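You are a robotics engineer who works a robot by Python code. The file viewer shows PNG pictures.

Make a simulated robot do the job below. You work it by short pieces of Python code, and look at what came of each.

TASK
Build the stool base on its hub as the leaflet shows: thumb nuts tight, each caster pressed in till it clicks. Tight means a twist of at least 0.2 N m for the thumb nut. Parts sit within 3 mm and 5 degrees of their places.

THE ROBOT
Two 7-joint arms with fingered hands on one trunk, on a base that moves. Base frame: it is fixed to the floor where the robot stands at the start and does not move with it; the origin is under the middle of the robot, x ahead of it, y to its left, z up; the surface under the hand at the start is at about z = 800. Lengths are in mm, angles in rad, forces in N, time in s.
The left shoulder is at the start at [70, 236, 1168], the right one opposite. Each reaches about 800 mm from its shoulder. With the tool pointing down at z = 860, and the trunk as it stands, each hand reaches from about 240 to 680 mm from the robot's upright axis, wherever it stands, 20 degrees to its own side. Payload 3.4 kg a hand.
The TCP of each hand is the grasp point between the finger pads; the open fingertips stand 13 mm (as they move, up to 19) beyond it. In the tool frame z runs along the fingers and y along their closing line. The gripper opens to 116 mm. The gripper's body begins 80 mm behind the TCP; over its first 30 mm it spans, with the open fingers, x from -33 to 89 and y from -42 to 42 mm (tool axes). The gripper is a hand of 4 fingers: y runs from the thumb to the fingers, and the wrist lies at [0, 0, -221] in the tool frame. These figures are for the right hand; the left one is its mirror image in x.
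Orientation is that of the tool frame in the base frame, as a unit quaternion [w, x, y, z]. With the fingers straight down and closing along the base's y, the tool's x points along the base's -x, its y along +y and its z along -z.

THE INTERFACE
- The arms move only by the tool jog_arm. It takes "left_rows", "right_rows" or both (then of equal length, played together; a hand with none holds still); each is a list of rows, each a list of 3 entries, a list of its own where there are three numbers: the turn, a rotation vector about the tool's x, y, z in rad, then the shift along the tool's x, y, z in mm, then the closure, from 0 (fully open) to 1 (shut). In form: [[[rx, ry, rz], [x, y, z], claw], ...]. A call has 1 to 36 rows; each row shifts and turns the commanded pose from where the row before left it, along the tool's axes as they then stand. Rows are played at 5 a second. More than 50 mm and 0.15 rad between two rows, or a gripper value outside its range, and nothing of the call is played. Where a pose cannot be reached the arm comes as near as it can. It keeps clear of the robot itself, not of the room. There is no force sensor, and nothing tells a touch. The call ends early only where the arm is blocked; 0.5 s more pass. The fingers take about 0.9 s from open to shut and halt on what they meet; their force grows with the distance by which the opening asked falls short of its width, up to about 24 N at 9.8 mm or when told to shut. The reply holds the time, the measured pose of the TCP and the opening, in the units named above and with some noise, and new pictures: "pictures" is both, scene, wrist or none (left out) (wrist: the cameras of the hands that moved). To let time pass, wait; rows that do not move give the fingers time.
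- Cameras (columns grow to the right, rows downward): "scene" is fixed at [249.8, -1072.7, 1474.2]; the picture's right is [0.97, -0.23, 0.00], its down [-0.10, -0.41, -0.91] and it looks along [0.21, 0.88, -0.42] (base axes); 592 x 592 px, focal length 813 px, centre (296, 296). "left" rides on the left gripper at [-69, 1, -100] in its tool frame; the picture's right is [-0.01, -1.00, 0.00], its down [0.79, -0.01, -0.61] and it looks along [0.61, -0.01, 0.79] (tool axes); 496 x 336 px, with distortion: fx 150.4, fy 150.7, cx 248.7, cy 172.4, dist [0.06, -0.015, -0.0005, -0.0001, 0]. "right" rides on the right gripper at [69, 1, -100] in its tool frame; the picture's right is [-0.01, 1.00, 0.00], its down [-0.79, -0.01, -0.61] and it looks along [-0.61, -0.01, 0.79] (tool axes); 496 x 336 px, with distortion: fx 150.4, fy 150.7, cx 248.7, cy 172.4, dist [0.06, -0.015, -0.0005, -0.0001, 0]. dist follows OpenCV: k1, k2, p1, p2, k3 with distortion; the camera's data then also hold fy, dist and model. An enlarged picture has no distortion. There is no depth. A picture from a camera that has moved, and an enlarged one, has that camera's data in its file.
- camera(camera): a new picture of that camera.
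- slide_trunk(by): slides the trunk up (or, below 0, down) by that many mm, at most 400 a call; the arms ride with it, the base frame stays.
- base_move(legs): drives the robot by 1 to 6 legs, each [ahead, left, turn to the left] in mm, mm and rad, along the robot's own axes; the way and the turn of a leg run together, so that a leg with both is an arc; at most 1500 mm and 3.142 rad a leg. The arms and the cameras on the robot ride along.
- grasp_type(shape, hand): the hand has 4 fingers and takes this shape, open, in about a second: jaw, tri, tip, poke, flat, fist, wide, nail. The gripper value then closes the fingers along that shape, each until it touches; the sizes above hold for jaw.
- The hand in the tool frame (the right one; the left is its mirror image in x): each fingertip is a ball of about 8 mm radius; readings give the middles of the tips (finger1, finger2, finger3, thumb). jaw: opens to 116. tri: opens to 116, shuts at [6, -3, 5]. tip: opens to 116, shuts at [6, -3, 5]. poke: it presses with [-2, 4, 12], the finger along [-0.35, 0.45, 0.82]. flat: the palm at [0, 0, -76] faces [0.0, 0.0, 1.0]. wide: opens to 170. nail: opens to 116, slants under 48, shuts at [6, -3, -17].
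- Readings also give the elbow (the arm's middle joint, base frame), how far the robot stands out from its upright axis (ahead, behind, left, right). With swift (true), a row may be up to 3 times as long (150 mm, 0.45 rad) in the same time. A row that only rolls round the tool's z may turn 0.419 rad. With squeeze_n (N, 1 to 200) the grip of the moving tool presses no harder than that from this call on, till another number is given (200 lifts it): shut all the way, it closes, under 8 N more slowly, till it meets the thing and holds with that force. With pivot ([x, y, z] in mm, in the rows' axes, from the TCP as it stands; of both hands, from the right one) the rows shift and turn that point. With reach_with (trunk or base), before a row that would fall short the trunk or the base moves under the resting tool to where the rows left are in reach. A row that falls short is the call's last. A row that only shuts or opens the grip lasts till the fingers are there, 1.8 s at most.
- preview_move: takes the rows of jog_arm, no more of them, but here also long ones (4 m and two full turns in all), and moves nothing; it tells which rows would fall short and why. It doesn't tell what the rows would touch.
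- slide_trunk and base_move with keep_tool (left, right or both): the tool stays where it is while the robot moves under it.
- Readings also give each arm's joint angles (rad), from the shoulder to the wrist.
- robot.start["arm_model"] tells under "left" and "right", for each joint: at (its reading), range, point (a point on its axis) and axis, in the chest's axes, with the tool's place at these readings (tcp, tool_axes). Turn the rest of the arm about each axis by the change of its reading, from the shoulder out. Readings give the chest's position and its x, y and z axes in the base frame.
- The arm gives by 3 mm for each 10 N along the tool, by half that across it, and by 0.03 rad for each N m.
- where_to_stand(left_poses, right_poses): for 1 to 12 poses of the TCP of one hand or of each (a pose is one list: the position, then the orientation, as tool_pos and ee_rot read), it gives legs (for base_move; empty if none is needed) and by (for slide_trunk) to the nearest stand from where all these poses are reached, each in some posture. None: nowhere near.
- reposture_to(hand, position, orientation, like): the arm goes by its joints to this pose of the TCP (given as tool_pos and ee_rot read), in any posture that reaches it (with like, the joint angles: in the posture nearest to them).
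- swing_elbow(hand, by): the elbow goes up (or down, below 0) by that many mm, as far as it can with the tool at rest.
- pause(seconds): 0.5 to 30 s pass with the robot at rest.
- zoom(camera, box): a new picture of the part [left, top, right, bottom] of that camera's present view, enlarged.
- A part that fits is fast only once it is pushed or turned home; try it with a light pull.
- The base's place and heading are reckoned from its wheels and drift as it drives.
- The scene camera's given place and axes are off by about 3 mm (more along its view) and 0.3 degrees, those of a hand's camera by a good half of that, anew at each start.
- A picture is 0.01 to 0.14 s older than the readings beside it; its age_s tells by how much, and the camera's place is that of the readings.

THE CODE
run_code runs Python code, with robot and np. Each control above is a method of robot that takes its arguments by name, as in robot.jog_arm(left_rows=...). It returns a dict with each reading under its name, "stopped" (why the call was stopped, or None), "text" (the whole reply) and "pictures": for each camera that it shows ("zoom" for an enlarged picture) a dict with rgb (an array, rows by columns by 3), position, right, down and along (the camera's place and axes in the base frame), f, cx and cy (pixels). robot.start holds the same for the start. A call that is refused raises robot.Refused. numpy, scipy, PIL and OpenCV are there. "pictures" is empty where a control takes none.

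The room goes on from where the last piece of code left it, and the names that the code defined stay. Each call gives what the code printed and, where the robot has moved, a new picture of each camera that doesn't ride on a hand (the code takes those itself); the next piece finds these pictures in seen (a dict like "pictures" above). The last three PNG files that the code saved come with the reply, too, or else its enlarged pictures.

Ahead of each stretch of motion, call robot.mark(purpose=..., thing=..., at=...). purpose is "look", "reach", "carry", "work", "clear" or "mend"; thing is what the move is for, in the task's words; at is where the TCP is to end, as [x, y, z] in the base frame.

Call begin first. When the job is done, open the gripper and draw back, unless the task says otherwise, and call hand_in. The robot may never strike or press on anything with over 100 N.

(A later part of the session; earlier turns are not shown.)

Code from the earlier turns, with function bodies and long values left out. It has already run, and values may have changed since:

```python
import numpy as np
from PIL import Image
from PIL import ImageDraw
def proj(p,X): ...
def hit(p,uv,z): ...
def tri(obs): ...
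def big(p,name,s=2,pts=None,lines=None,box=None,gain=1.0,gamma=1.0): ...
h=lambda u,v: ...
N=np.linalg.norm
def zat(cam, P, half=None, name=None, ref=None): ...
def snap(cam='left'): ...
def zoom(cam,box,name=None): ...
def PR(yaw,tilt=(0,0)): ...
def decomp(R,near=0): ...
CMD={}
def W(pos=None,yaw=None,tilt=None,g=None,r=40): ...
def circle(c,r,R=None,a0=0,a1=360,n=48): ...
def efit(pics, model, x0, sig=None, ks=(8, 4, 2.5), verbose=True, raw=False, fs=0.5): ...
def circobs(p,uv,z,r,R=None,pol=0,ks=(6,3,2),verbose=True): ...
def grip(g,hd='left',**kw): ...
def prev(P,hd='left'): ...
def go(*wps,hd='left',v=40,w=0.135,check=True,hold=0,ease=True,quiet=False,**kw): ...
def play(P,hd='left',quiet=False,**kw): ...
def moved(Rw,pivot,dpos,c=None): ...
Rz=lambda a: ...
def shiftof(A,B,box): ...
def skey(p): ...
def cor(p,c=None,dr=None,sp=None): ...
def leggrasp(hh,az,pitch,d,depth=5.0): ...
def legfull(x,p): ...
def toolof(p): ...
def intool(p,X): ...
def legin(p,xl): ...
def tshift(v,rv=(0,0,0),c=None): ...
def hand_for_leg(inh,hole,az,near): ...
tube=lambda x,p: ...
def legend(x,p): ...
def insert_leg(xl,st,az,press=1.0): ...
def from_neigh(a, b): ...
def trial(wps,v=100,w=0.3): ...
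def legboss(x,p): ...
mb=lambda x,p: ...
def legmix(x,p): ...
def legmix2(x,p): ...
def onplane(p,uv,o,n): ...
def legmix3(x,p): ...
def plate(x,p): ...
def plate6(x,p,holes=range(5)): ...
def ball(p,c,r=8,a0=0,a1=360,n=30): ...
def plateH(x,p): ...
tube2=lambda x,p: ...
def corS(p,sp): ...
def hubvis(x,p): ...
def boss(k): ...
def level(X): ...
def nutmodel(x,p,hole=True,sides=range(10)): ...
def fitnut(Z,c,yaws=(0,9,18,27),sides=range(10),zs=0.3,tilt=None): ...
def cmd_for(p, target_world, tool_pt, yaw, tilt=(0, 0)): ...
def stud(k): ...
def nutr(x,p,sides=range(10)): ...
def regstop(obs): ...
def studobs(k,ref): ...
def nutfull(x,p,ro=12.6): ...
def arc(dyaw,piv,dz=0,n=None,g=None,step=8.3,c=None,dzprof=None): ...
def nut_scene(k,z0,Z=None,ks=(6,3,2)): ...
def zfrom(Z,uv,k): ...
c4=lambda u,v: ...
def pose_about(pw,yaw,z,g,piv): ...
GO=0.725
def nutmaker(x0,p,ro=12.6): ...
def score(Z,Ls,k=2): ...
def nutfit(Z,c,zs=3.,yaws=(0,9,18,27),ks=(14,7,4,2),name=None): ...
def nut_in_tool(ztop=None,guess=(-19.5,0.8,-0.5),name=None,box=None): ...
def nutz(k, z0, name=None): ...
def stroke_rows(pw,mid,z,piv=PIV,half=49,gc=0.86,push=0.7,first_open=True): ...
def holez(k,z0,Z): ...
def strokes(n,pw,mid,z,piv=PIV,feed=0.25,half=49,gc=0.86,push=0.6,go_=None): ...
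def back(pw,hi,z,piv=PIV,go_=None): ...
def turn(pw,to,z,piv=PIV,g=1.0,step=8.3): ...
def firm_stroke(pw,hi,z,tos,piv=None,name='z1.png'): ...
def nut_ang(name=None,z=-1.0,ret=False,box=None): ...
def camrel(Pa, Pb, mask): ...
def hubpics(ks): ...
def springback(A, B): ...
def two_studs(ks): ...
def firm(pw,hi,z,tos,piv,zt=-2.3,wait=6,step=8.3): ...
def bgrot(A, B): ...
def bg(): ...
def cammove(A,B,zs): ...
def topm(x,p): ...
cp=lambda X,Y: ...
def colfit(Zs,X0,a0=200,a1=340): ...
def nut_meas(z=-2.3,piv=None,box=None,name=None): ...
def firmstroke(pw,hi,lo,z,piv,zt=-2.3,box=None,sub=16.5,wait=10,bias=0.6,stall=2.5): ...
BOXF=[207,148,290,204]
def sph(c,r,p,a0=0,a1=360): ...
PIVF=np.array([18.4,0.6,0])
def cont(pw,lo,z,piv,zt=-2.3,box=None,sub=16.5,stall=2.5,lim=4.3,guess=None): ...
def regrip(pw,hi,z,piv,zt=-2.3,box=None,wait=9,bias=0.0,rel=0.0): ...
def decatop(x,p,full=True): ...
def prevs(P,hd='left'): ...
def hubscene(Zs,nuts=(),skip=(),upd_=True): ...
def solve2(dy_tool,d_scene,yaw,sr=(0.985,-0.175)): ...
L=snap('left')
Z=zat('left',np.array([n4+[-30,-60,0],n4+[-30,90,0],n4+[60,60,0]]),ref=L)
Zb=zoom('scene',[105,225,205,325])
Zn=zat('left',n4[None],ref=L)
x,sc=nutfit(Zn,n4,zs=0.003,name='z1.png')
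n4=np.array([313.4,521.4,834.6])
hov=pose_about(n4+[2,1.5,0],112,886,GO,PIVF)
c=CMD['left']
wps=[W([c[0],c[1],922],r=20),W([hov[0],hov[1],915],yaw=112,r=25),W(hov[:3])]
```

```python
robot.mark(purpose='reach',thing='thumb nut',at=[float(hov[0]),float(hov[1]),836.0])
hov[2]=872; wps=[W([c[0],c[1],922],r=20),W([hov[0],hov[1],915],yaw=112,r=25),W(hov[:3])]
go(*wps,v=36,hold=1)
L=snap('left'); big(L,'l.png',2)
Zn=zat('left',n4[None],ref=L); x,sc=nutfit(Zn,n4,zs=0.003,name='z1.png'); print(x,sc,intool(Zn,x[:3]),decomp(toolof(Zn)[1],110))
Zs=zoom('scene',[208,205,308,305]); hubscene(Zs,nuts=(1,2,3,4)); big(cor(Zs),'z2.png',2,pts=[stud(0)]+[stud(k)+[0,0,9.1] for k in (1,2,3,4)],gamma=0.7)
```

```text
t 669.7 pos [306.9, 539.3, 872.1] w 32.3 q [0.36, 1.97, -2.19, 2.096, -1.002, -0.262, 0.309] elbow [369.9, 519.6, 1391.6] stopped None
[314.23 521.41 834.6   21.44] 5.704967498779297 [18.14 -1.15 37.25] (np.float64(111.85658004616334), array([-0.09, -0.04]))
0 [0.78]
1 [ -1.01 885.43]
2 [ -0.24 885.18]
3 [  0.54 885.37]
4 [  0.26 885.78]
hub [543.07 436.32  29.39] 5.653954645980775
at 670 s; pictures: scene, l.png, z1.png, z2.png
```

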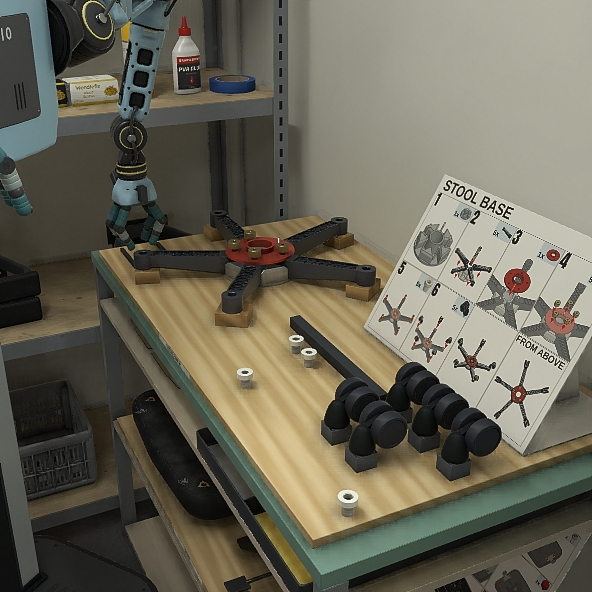

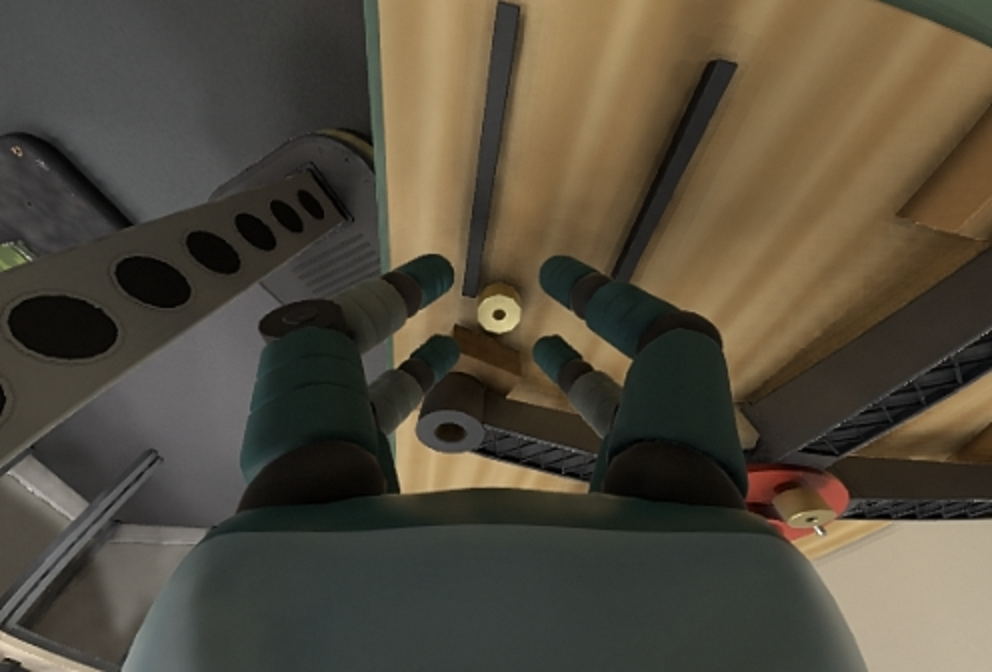

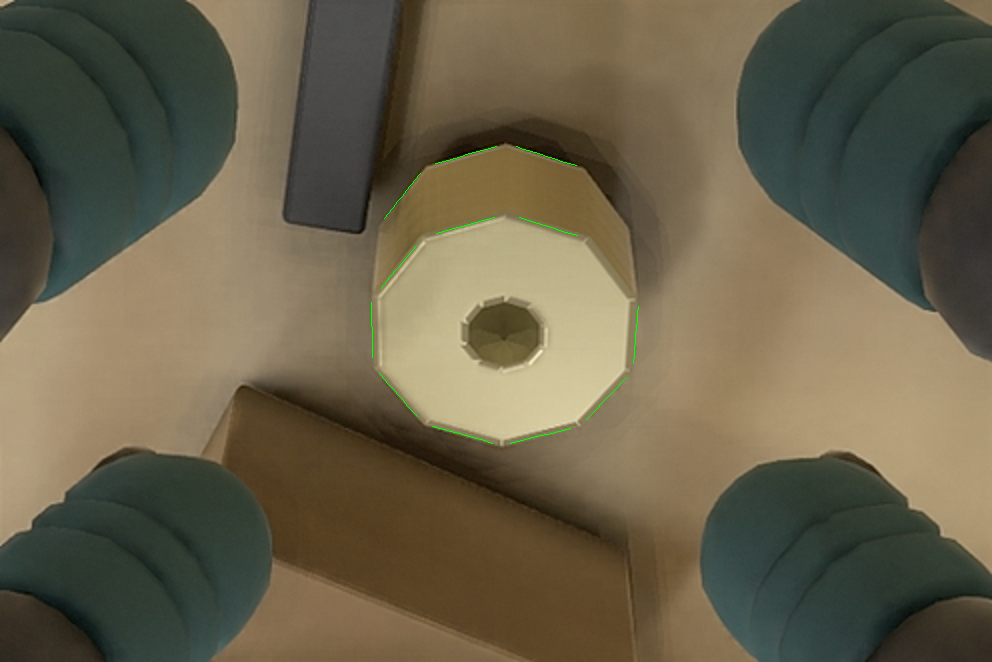

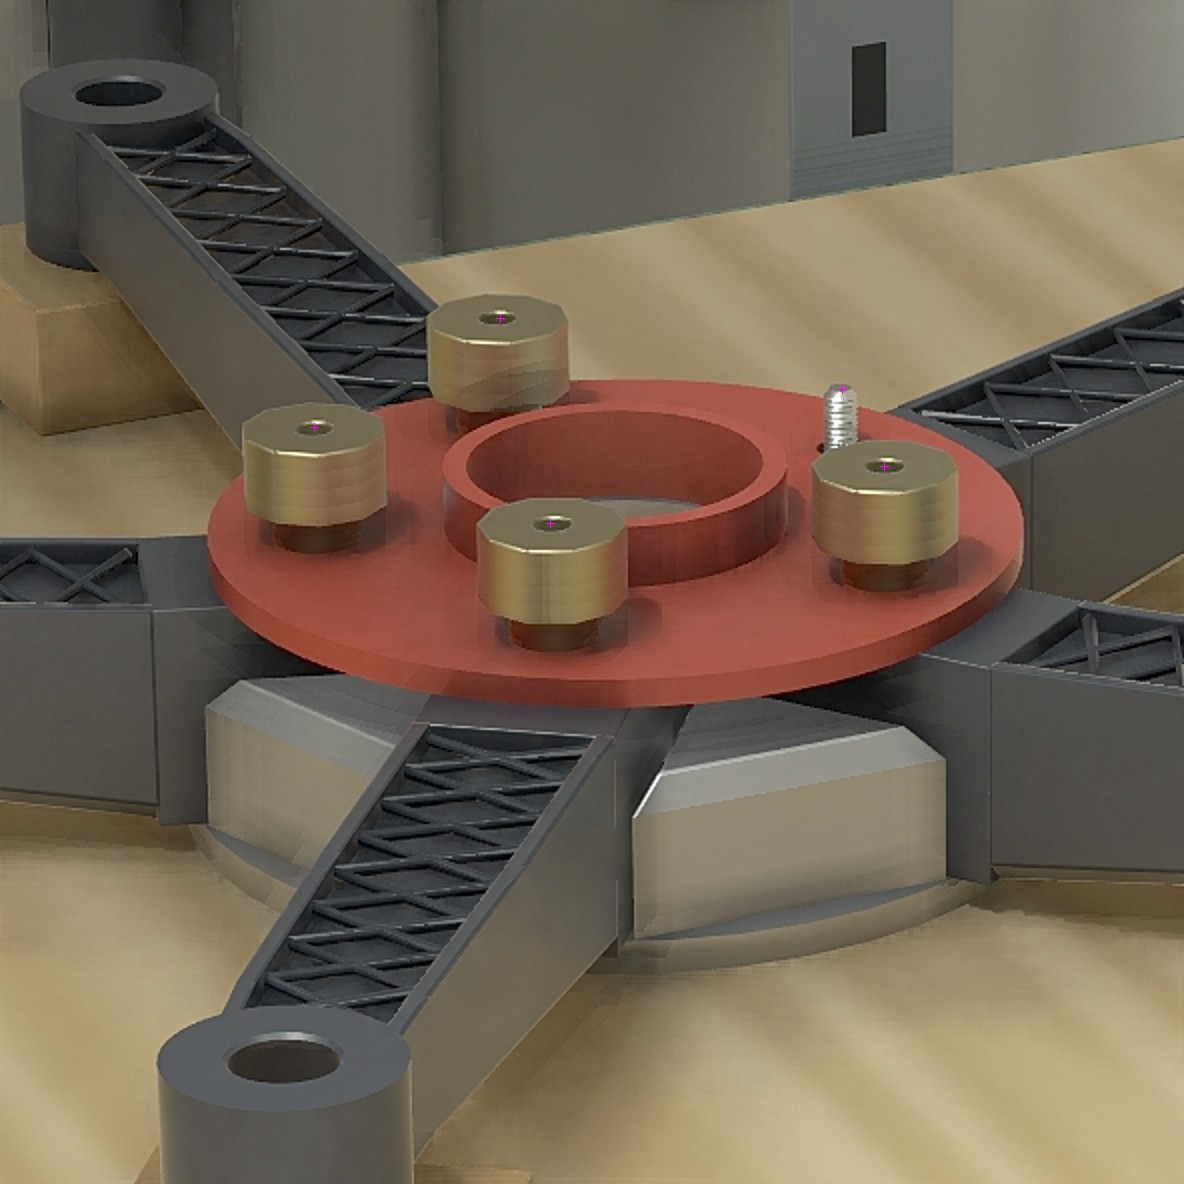

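```python
hubscene(Zs,nuts=(1,2,3,4),skip=(0,))
t=intool(Zn,x[:3]); pos,yaw,tl=tshift(t-PIVF-[0,0,1.6]); print(pos)
go(W(pos),v=16,hold=1)
print(nut_meas(1.5,PIVF,BOXF,'z1.png')); print(nut_in_tool(guess=PIVF+[0,0,1.5],box=BOXF))
```

```text
1 [ -0.67 885.65]
2 [ -0.32 885.51]
3 [  0.05 885.58]
4 [ -0.04 885.8 ]
hub [542.8  436.51  29.82] 0.4431434115746242
[310.59 541.09 836.35]
t 671.0 pos [305.9, 541.2, 836.1] w 32.3 q [0.389, 1.815, -2.238, 1.986, -0.977, -0.319, 0.354] elbow [385.6, 518.1, 1351.6] stopped None
(array([18.82, -0.2 ,  1.5 ]), np.float64(21.938767260219226), 7.555863857269287, np.float64(-0.14949590866638118))
(array([18.87, -0.1 ,  1.56]), np.float64(21.7), np.float64(-0.1), 7.0, np.float64(111.85))
at 671 s; pictures: scene, z1.png
```

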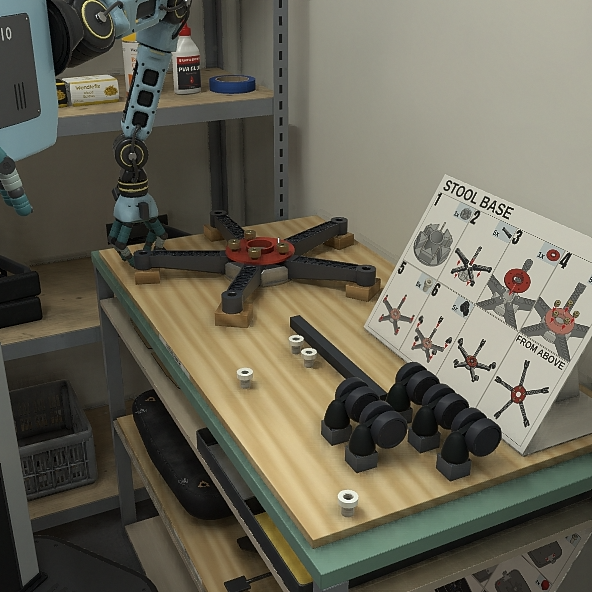

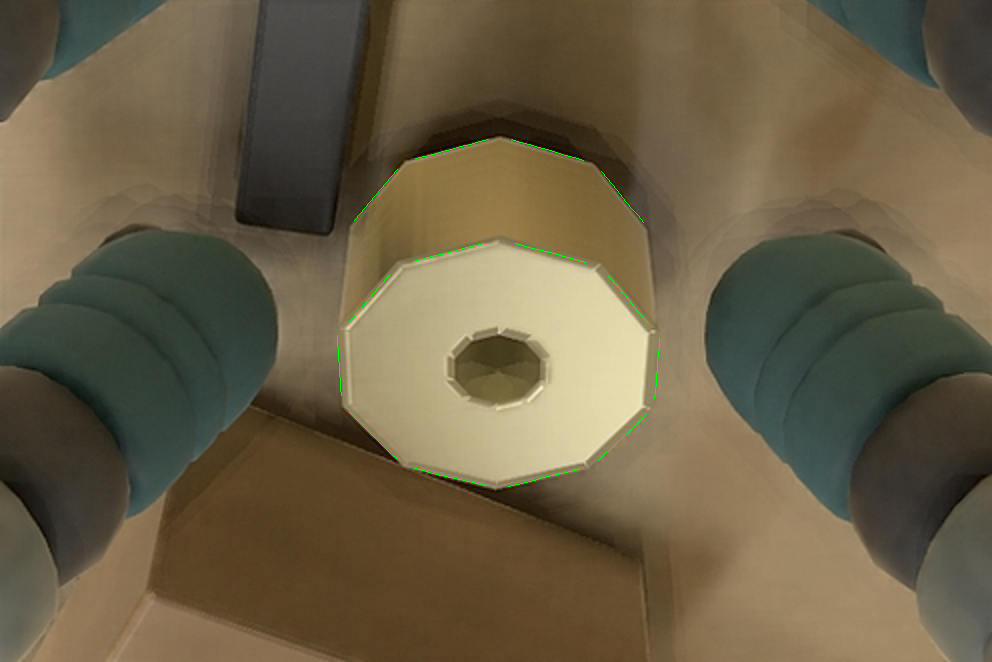

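```python
grip(0.87)
print(nut_meas(1.5,PIVF,BOXF))
s0_=stud(0); tgt=pose_about(s0_+[2.3,0.8,0],76,902.5,0.87,np.array([18.8,0.4,0])); print(s0_,tgt)
robot.mark(purpose='carry',thing='thumb nut',at=[float(tgt[0]),float(tgt[1]),888.0])
c=CMD['left']
go(W([c[0]+2,c[1]+2,921],r=35),W([tgt[0],tgt[1],921],yaw=76,r=12),W(tgt[:3]),v=36,hold=1)
L=snap('left'); big(L,'l.png',2)
print(nut_meas(1.5,PIVF,BOXF,'z1.png')); print(nut_in_tool(guess=PIVF+[0,0,1.5],box=BOXF))
Zs=zoom('scene',[228,188,328,288]); uu,vv=proj(cor(Zs),stud(0)+[0,0,10])[0].astype(int); X=stud(0)+[0,0,24.5]
big(cor(Zs),'z2.png',6,box=(uu-70,vv-70,uu+70,vv+70),gamma=0.7,lines=[circle(X-[0,0,20],7.3,a0=170,a1=350),circle(X,3.3),circle(stud(0),2)])
```

```text
t 672.4 pos [305.5, 541.2, 836.0] w 16.7 q [0.387, 1.815, -2.238, 1.986, -0.974, -0.319, 0.351] elbow [385.6, 518.1, 1351.6] stopped None
[[-19.3, 5.8, -0.3], [19.4, 19.1, 5.1], [18.8, -17.5, 4.3], [-19.4, -8.9, 1.1]]
(array([20.18,  1.47,  1.5 ]), np.float64(20.282468548025687), 5.8740973472595215, np.float64(-0.1798550595431152))
[587.92 462.37 876.5 ] [595.15 481.31 902.5   76.     0.     0.     0.87]
t 675.7 pos [592.3, 483.1, 901.0] w 15.3 q [0.421, 1.836, -1.414, 1.553, -1.131, 0.639, 0.021] elbow [400.1, 506.5, 1362.0] stopped None
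(array([20.18,  0.64,  1.5 ]), np.float64(19.909294274824216), 5.085354328155518, np.float64(0.033719490407349895))
(array([21.88,  0.25,  3.93]), np.float64(22.4), np.float64(0.4), 6.3, np.float64(76.03))
at 676 s; pictures: scene, l.png, z1.png, z2.png
```

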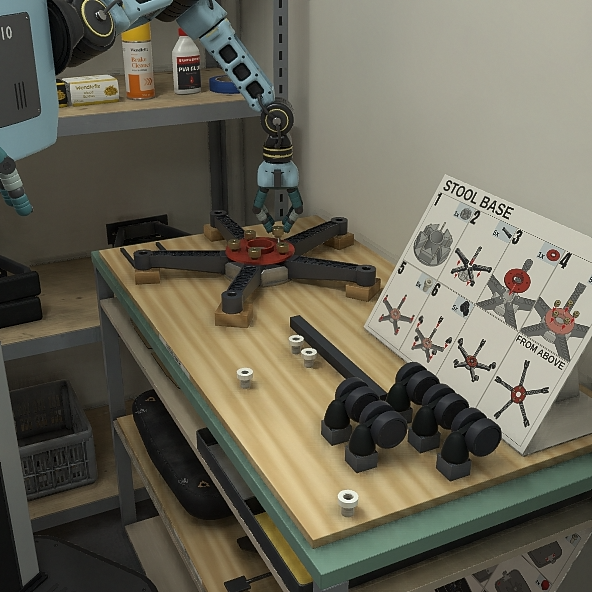

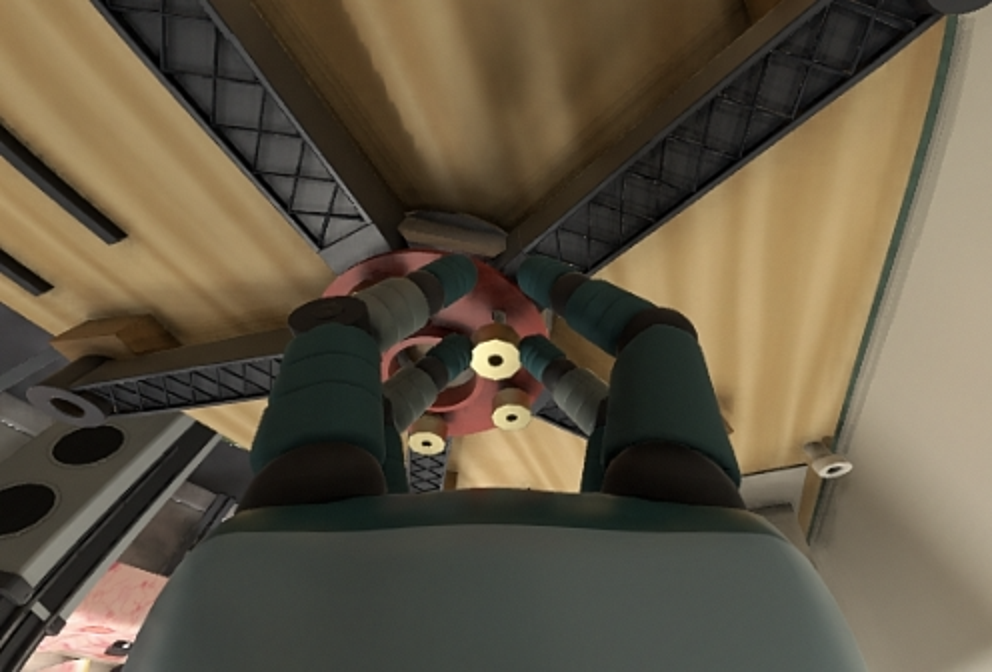

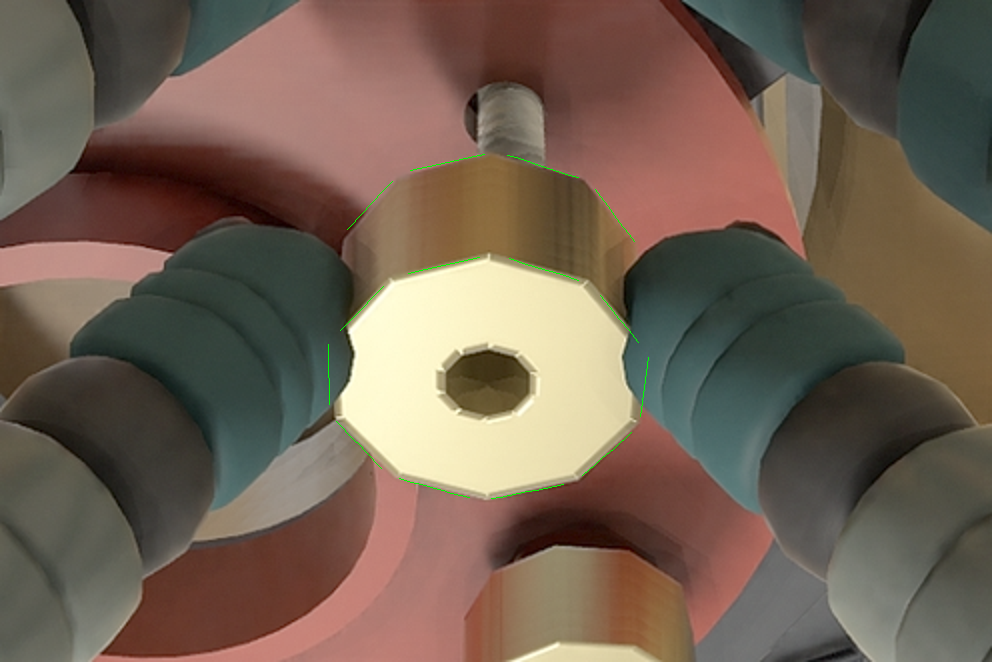

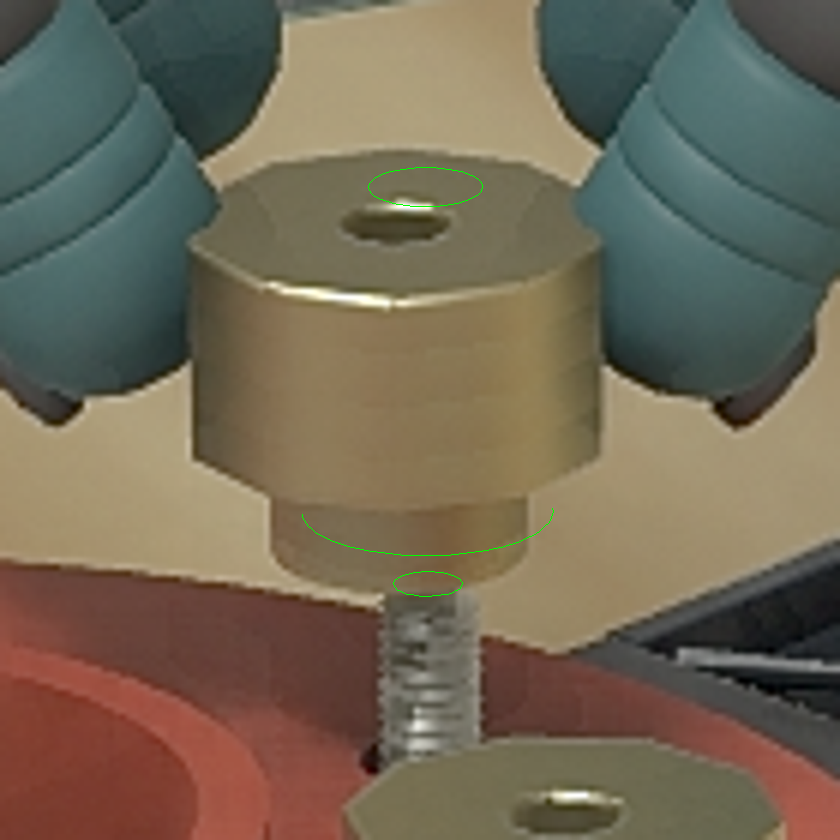

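```python
def nutobs(k,ref):
    X=np.r_[stud(k)[:2],885.6]; Z=zat('left',X[None],ref=ref)
    best=None
    for dx in (0,-1.5,1.5):
        for dy in (0,-1.5,1.5):
            m=lambda x,p:[circle([x[0],x[1],885.6],3.25,n=30),circle([x[0],x[1],885.3],12.2,n=60)]
            x=efit([Z],m,X[:2]+[dx,dy],ks=(6,3,2),verbose=False); sc=score(Z,m(x,Z))
            if best is None or sc>best[0]: best=(sc,x)
    x=best[1]; print('nut',k,x-X[:2],'score %.1f'%best[0]); return Z,proj(cor(Z),[x[0],x[1],885.6])[0],X
def mosaic(obs,name):
    im=Image.new('RGB',(496*len(obs),336))
    for i,(Z,uv,_) in enumerate(obs):
        a=Image.fromarray(Z['rgb']); d=ImageDraw.Draw(a); d.ellipse([uv[0]-2,uv[1]-2,uv[0]+2,uv[1]+2],outline=(0,255,0)); im.paste(a,(496*i,0))
    im.save(name)
ob=[nutobs(4,L),nutobs(3,L)]; mosaic(ob,'z1.png'); regstop(ob)
ZN=zoom('left',BOXF); a,R=toolof(ZN)
uvh=circobs(ZN,h(488,380),a[2]-2,3.3,ks=(3,2))
cp=lambda X,Y:np.array([uu-70+(X+.5)/6-.5,vv-70+(Y+.5)/6-.5])
X,rs=tri([(cor(ZN),uvh),(cor(Zs),cp(397,222))]); print(X,rs,X-stud(0),intool(ZN,X),a,CMD['left'][:3]-a)
st_=[hit(cor(ZN),h(478,120),867),hit(cor(ZN),h(543,120),867)]; print('stud',intool(ZN,np.mean(st_,0)),np.mean(st_,0)-stud(0))
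big(cor(ZN),'z2.png',2,lines=[circle(stud(0)-[0,0,10.9],3.0),circle(stud(0)-[0,0,2],3.0)],gamma=0.7)
```

```text
nut 4 [1.1  0.03] score 5.2
nut 3 [ 1.04 -0.15] score 6.5
stop [-0.98  0.19  0.16  0.07 -0.26  0.41] res 0.22098295405629642
fit [585.72 460.37   3.23] n 48 med 0.24 inl 0.94
[585.57 459.71 900.  ] [0.01, 0.01] [-2.35 -2.66 23.5 ] [21.05  0.59  2.77] [591.24 479.99 902.8 ] [ 3.91  1.32 -0.3 ]
stud [18.03 -1.22 35.77] [ 0.06 -0.1  -9.5 ]
at 676 s; pictures: z1.png, z2.png
```

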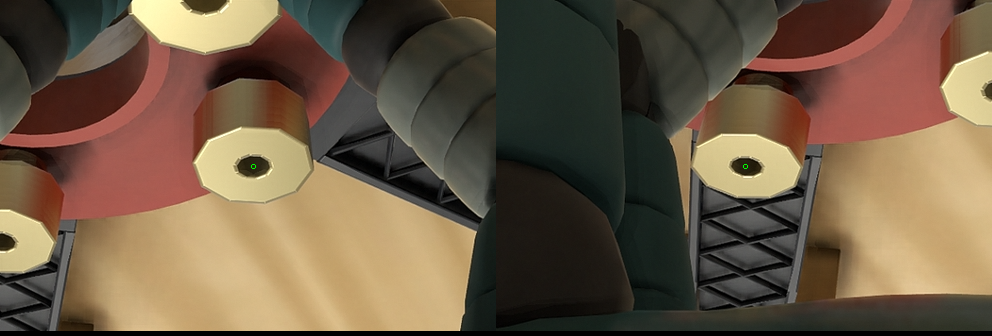

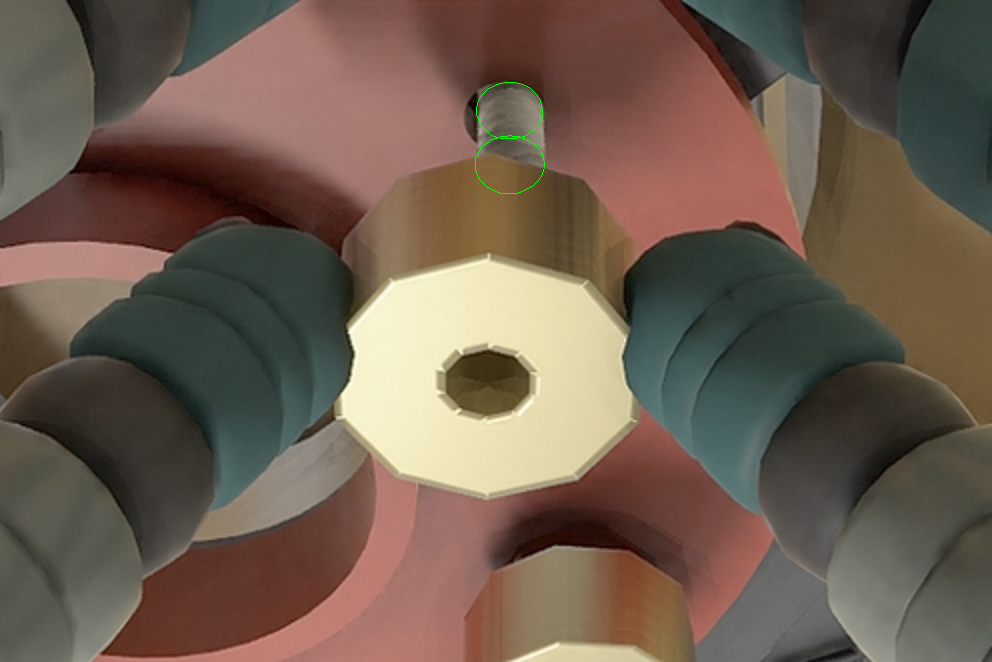

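```python
c=CMD['left'].copy(); p1=c[:3]+[2.45,2.9,-1.3]
play(np.array([np.r_[p1,c[3:]]]*2))
L=snap('left'); ob=[nutobs(4,L),nutobs(3,L)]; regstop(ob)
ZN=zoom('left',BOXF); a,R=toolof(ZN); uvh=circobs(ZN,h(488,380),a[2]-2.7,3.3,ks=(3,2)); X=hit(cor(ZN),uvh,a[2]-2.77); print(X,X-stud(0))
big(cor(ZN),'z1.png',2,lines=[circle(stud(0)-[0,0,10.9],3.0)],gamma=0.7)
Zs=zoom('scene',[228,188,328,288])
big(cor(Zs),'z2.png',6,box=(uu-70,vv-70,uu+70,vv+70),gamma=0.7,lines=[circle(X-[0,0,20],7.3,a0=170,a1=350),circle(X,3.3)])
```

```text
t 676.7 pos [595.4, 484.6, 900.4] w 15.1 q [0.422, 1.826, -1.417, 1.531, -1.121, 0.644, 0.003] elbow [400.1, 508.8, 1359.7] stopped None
nut 4 [-0.01 -0.82] score 6.0
nut 3 [-0.67 -1.22] score 6.9
stop [-0.12 -0.25  0.96  0.43  0.21  0.46] res 0.3800221281134668
fit [588.6  462.12   3.25] n 48 med 0.23 inl 0.96
[588.58 462.06 898.29] [ 0.67 -0.31 21.79]
at 677 s; pictures: scene, z1.png, z2.png
```

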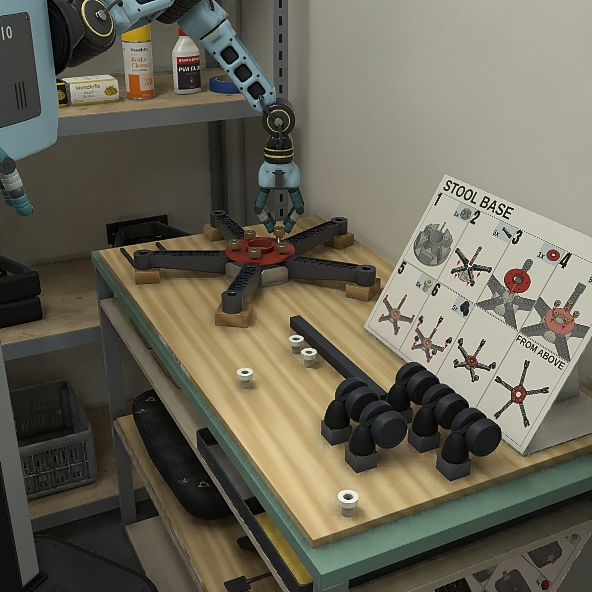

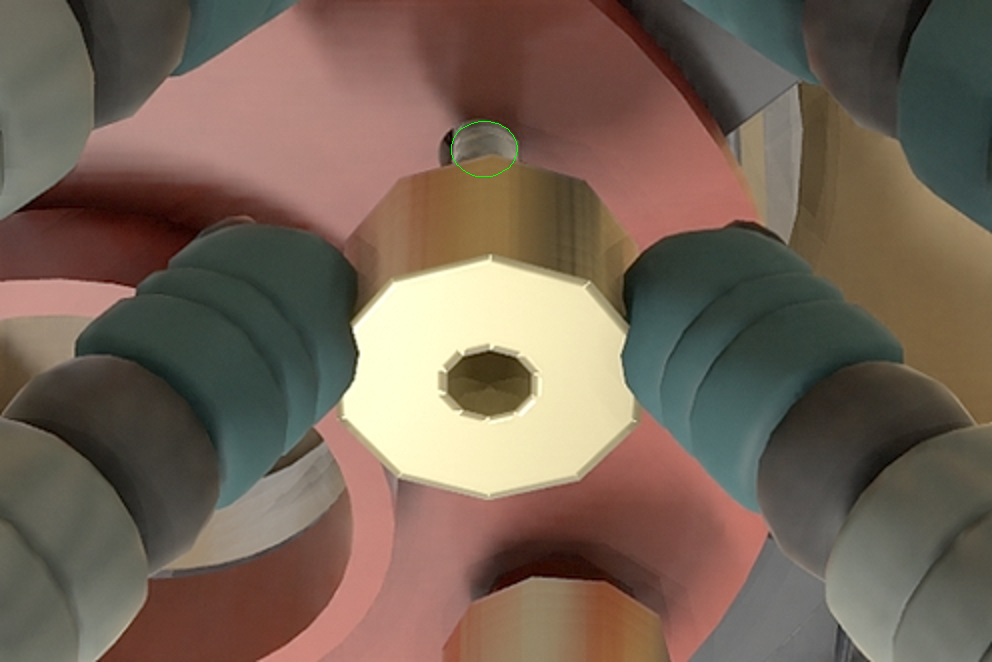

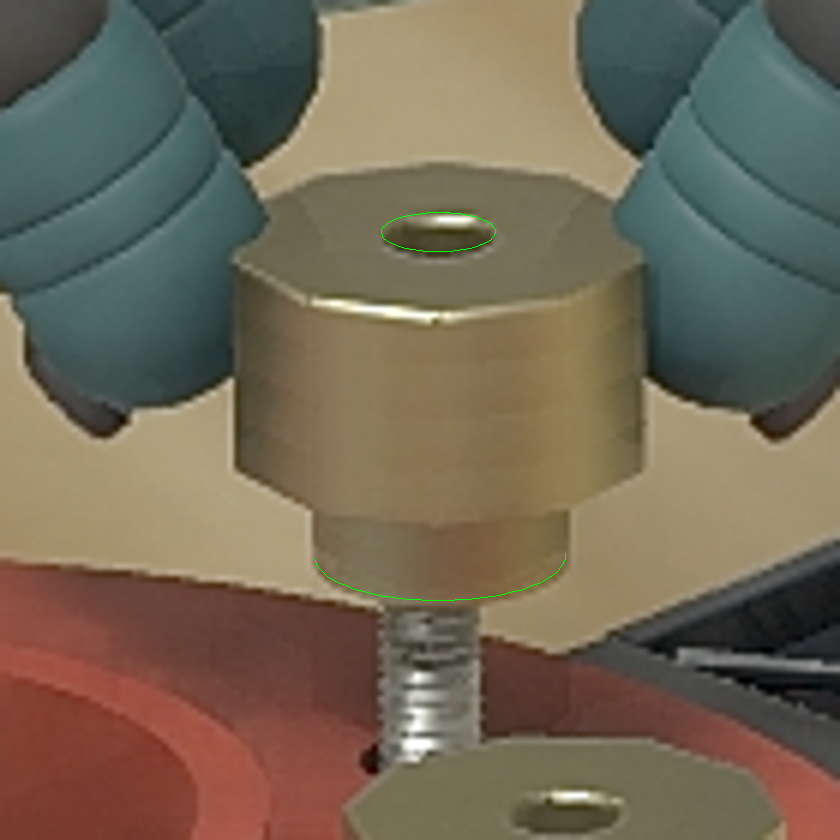

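```python
c=CMD['left'].copy(); p1=c[:3]+[-0.6,0.4,-1.2]
play(np.array([np.r_[p1,c[3:]],np.r_[p1-[0,0,2.5],c[3:]],np.r_[p1-[0,0,7.3],c[3:]],np.r_[p1-[0,0,7.3],c[3:]]]))
print(nut_meas(2.7,np.array([21,0.5,0]),BOXF,'z1.png'))
print(holez(0,889.6,nutz(0,889.6,'z2.png')),CMD['left'])
```

```text
t 677.9 pos [595.2, 485.4, 892.5] w 15.3 q [0.417, 1.803, -1.426, 1.511, -1.117, 0.63, -0.002] elbow [404.8, 505.2, 1352.4] stopped None
(array([21.62,  0.51,  2.7 ]), np.float64(23.162802378876123), 6.854018688201904, np.float64(0.041636572186405374))
[ -0.03 889.64] [597.   484.61 892.7   76.     0.     0.     0.87]
at 678 s; pictures: scene, z1.png, z2.png
```

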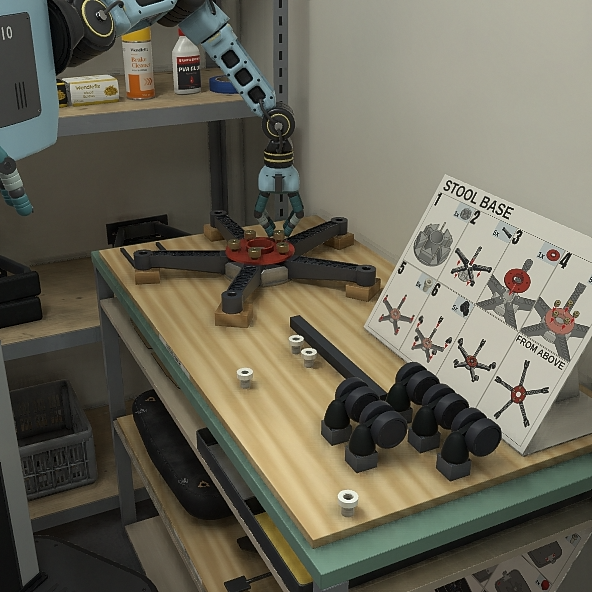

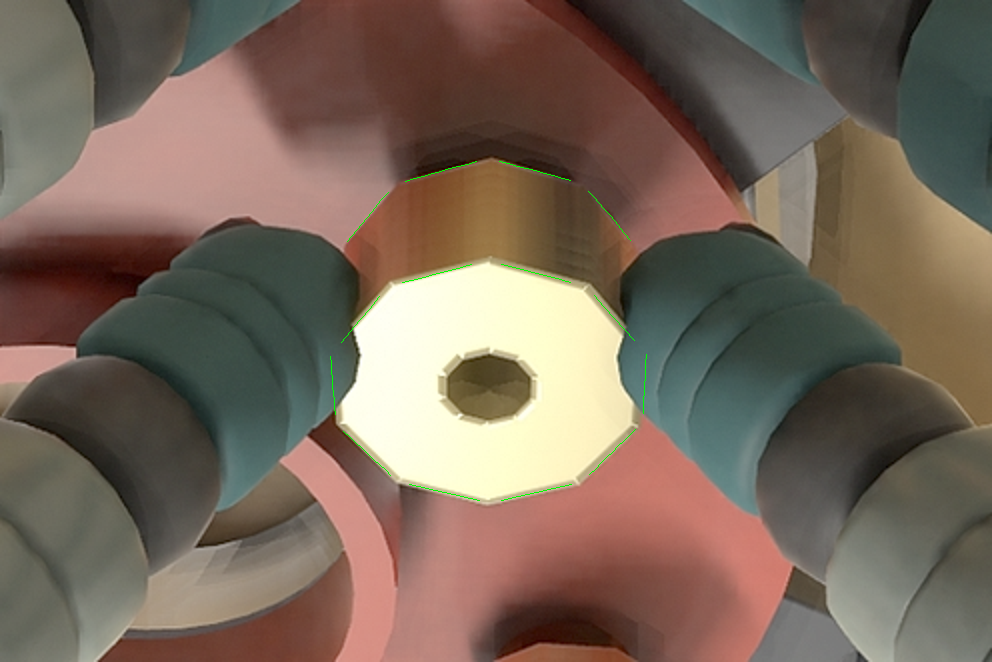

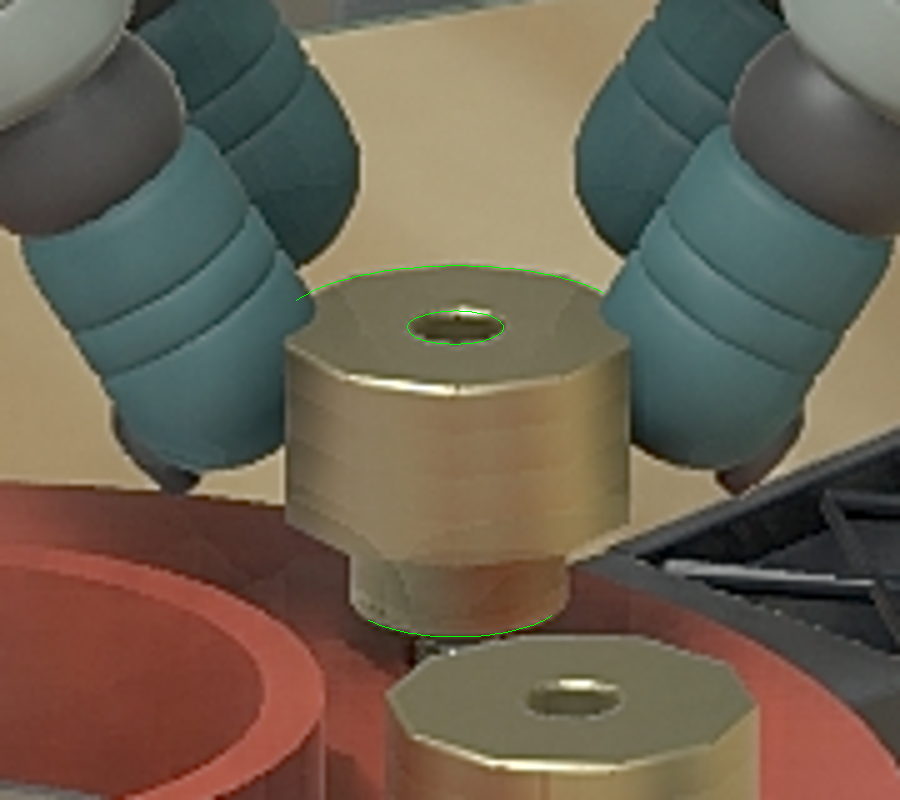

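```python
c=CMD['left'].copy(); pw0=c[:3]+PR(c[3]).apply([21.6,0.5,0]); print(pw0)
robot.mark(purpose='work',thing='thumb nut',at=[float(c[0]),float(c[1]),884.0])
piv0=np.array([21.3,0.5,0])
P=[pose_about(pw0,76,891.8,0.87,piv0)]+[pose_about(pw0,76-94*f,890.9,0.87,piv0) for f in (.1,.3,.55,.8,1.)]
print(prev(np.array([pose_about(pw0,79-98*f,884,0.87,piv0) for f in np.linspace(0,1,14)[1:]])))
play(np.array(P),swift=True)
t,w,sc,lag=nut_meas(1.5,piv0,BOXF,'z1.png'); print(t,w,sc); print(holez(0,889.3,nutz(0,889.3)))
if sc>4 and N(t[:2]-piv0[:2])<2.5:
    pw0=pw0+0.5*PR(-18).apply(np.r_[t[:2]-piv0[:2],0])
    z=strokes(6,pw0,30,887.4,piv=PIVF,half=49,gc=0.88)
    print(nut_meas(-2.3,PIVF,BOXF,'z1.png')); print(holez(0,887.8,nutz(0,887.8,'z2.png')),z)
```

```text
[591.29 463.78 892.7 ]
every row is in reach
t 680.1 pos [611.4, 457.2, 890.3] w 15.6 q [0.483, 1.751, -1.396, 1.501, -1.236, 0.698, -1.529] elbow [408.0, 503.5, 1337.2] stopped None
[21.77  1.01  1.5 ] 1.203475132438471 7.388831615447998
[  0.32 889.63]
t 703.9 pos [605.2, 457.9, 884.6] w 16.7 q [0.457, 1.749, -1.388, 1.508, -1.241, 0.677, -1.534] elbow [408.9, 501.2, 1336.3] stopped None took 23.8
(array([18.24,  1.19, -2.3 ]), np.float64(21.08461203943787), 5.810510158538818, np.float64(0.12766254306120572))
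[ -0.16 888.59] 885.9
at 704 s; pictures: scene, z1.png, z2.png
```

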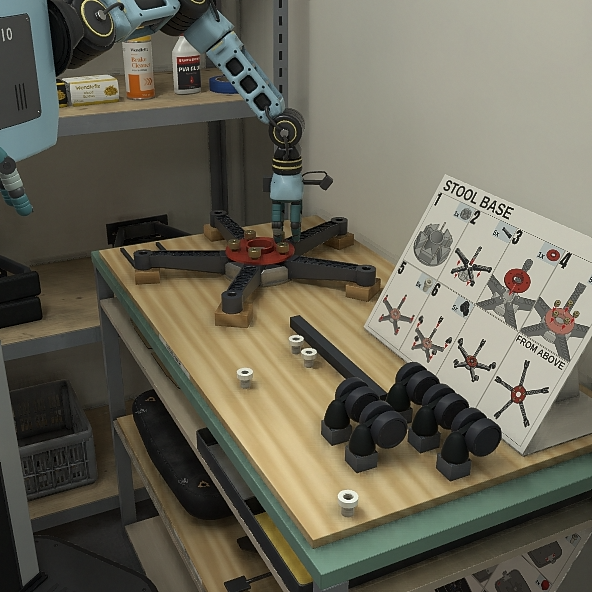

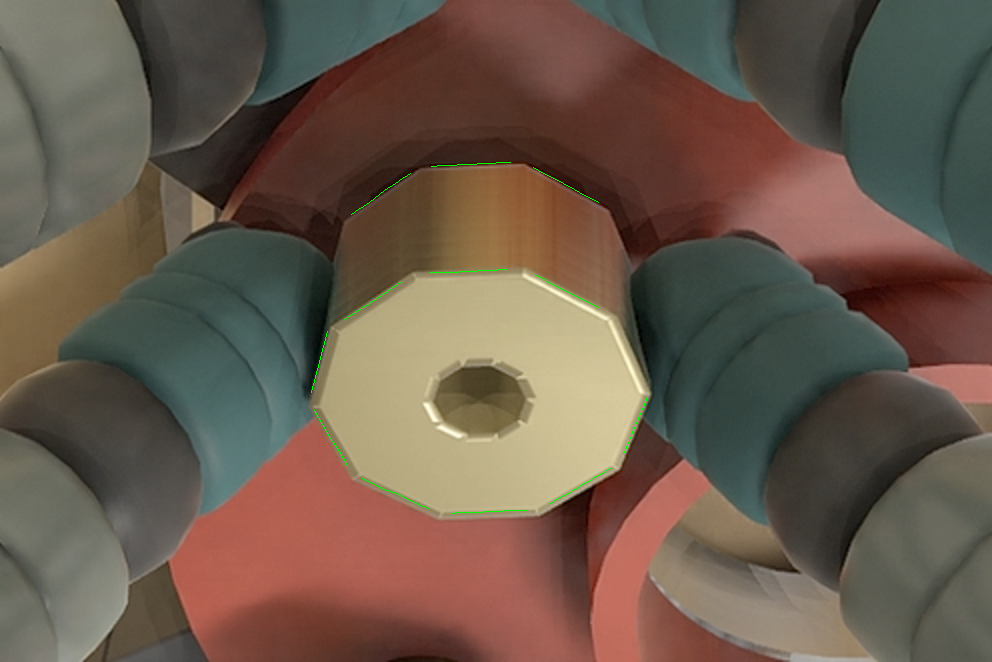

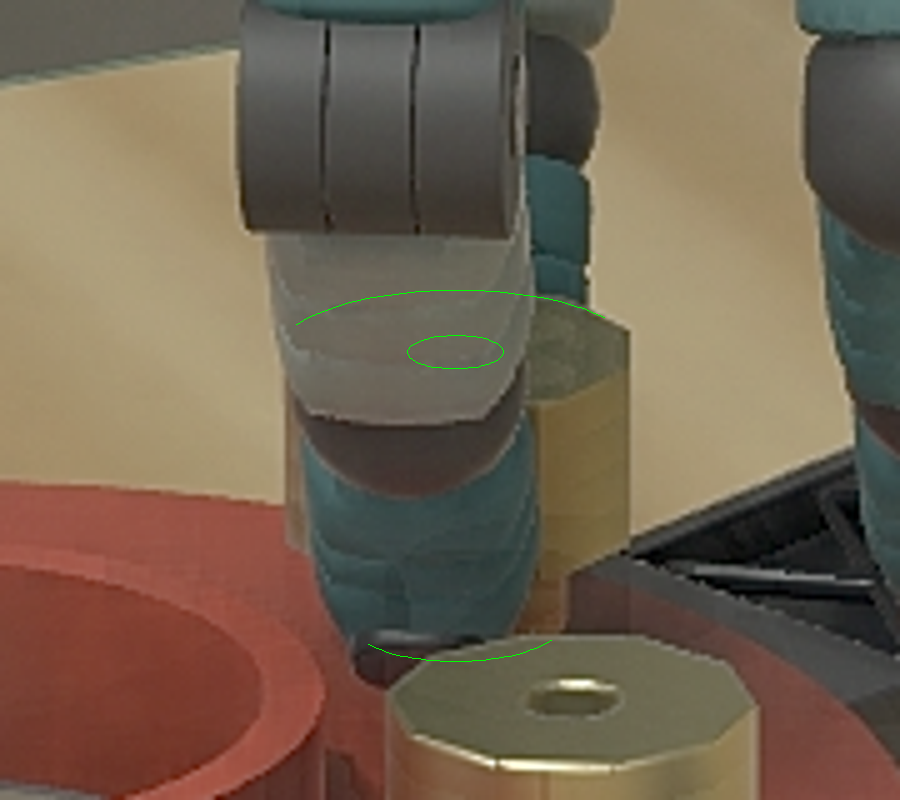

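```python
z=strokes(8,pw0,30,885.9,piv=PIVF,half=49,gc=0.88,feed=0.26)
print(nut_meas(-2.8,PIVF,BOXF,'z1.png')); nutz(0,886.0,'z2.png'); print(z)
```

```text
t 736.1 pos [606.1, 456.7, 882.1] w 17.4 q [0.478, 1.737, -1.408, 1.496, -1.234, 0.681, -1.55] elbow [411.7, 501.7, 1335.4] stopped None took 32.2
(array([18.  ,  1.18, -2.8 ]), np.float64(11.883668831671898), 6.25, np.float64(-0.26594772354042107))
883.8199999999999
at 736 s; pictures: scene, z1.png, z2.png
```

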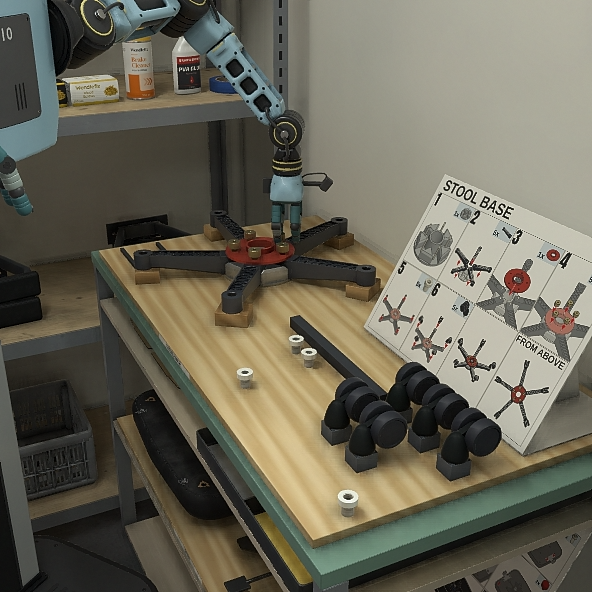

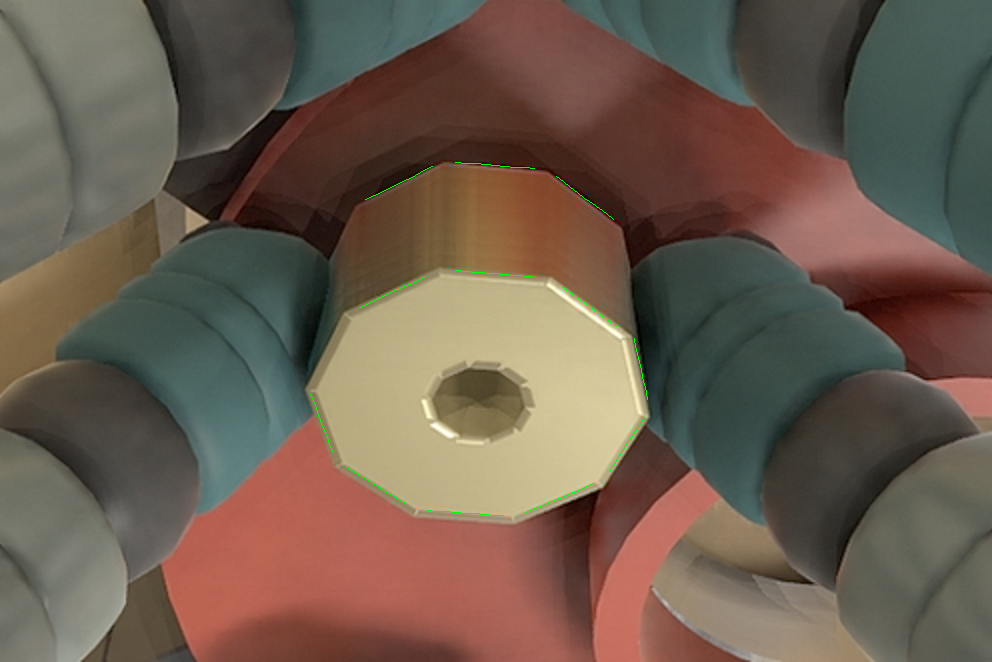

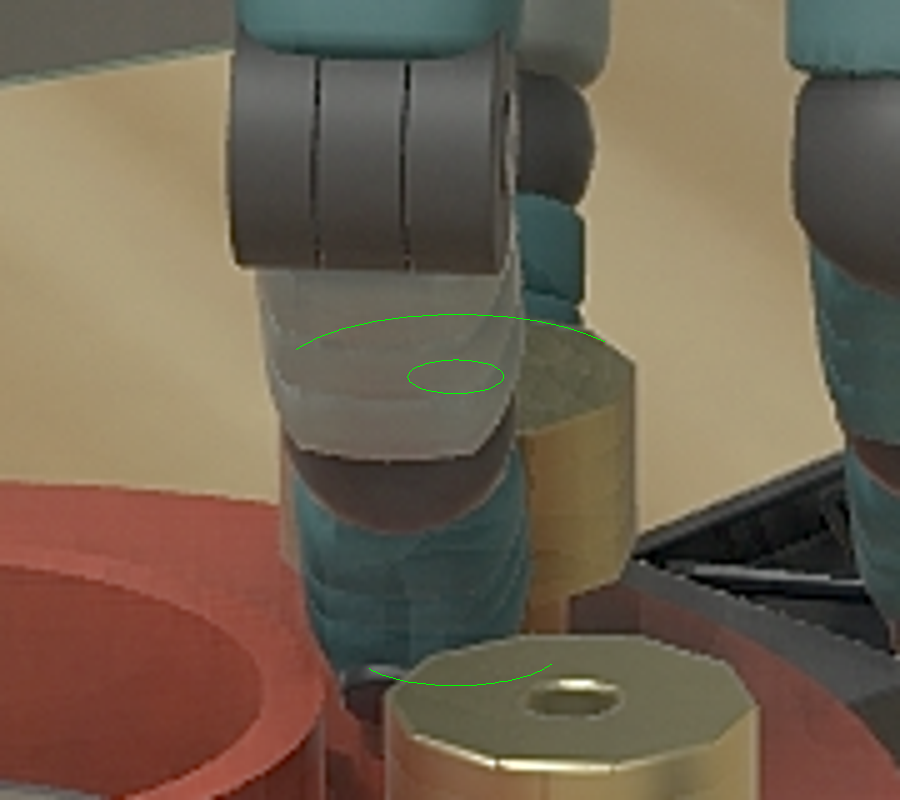

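```python
regrip(pw0,79,883.6,PIVF,zt=-3,box=BOXF,bias=0.8)
print(cont(pw0,-19,883.6,PIVF,zt=-3,box=BOXF,lim=4.4,sub=24,stall=-5),pw0)
```

```text
open at 67.3 [17.39  1.21 -3.  ] w 10.6 sc 5.4 lag -0.11 [596.6, 479.0, 882.0] [598.79 480.84 883.6 ]
now [18.57  0.11 -3.  ] w 8.6 sc 6.0 lag -0.04
  yaw 43.3 [18.96  0.07 -3.  ] w 29.8 adv 14.9 sc 4.4 lag 0.06 741.5 [602.8, 476.2, 882.3] [605.07 478.19 883.6 ]
  yaw 19.3 [18.9  -0.2  -2.99] w 27.6 adv 2.2 sc 5.1 lag 0.17 742.5 [607.1, 471.1, 880.8] [608.84 471.52 883.6 ]
  yaw -4.7 [18.65  0.19 -3.  ] w 5.2 adv 22.4 sc 5.9 lag 0.02 743.8 [608.0, 463.1, 880.3] [609.57 463.9  883.6 ]
(np.float64(39.5), True) [591.28 466.   892.7 ]
at 744 s; pictures: scene, z1.png
```

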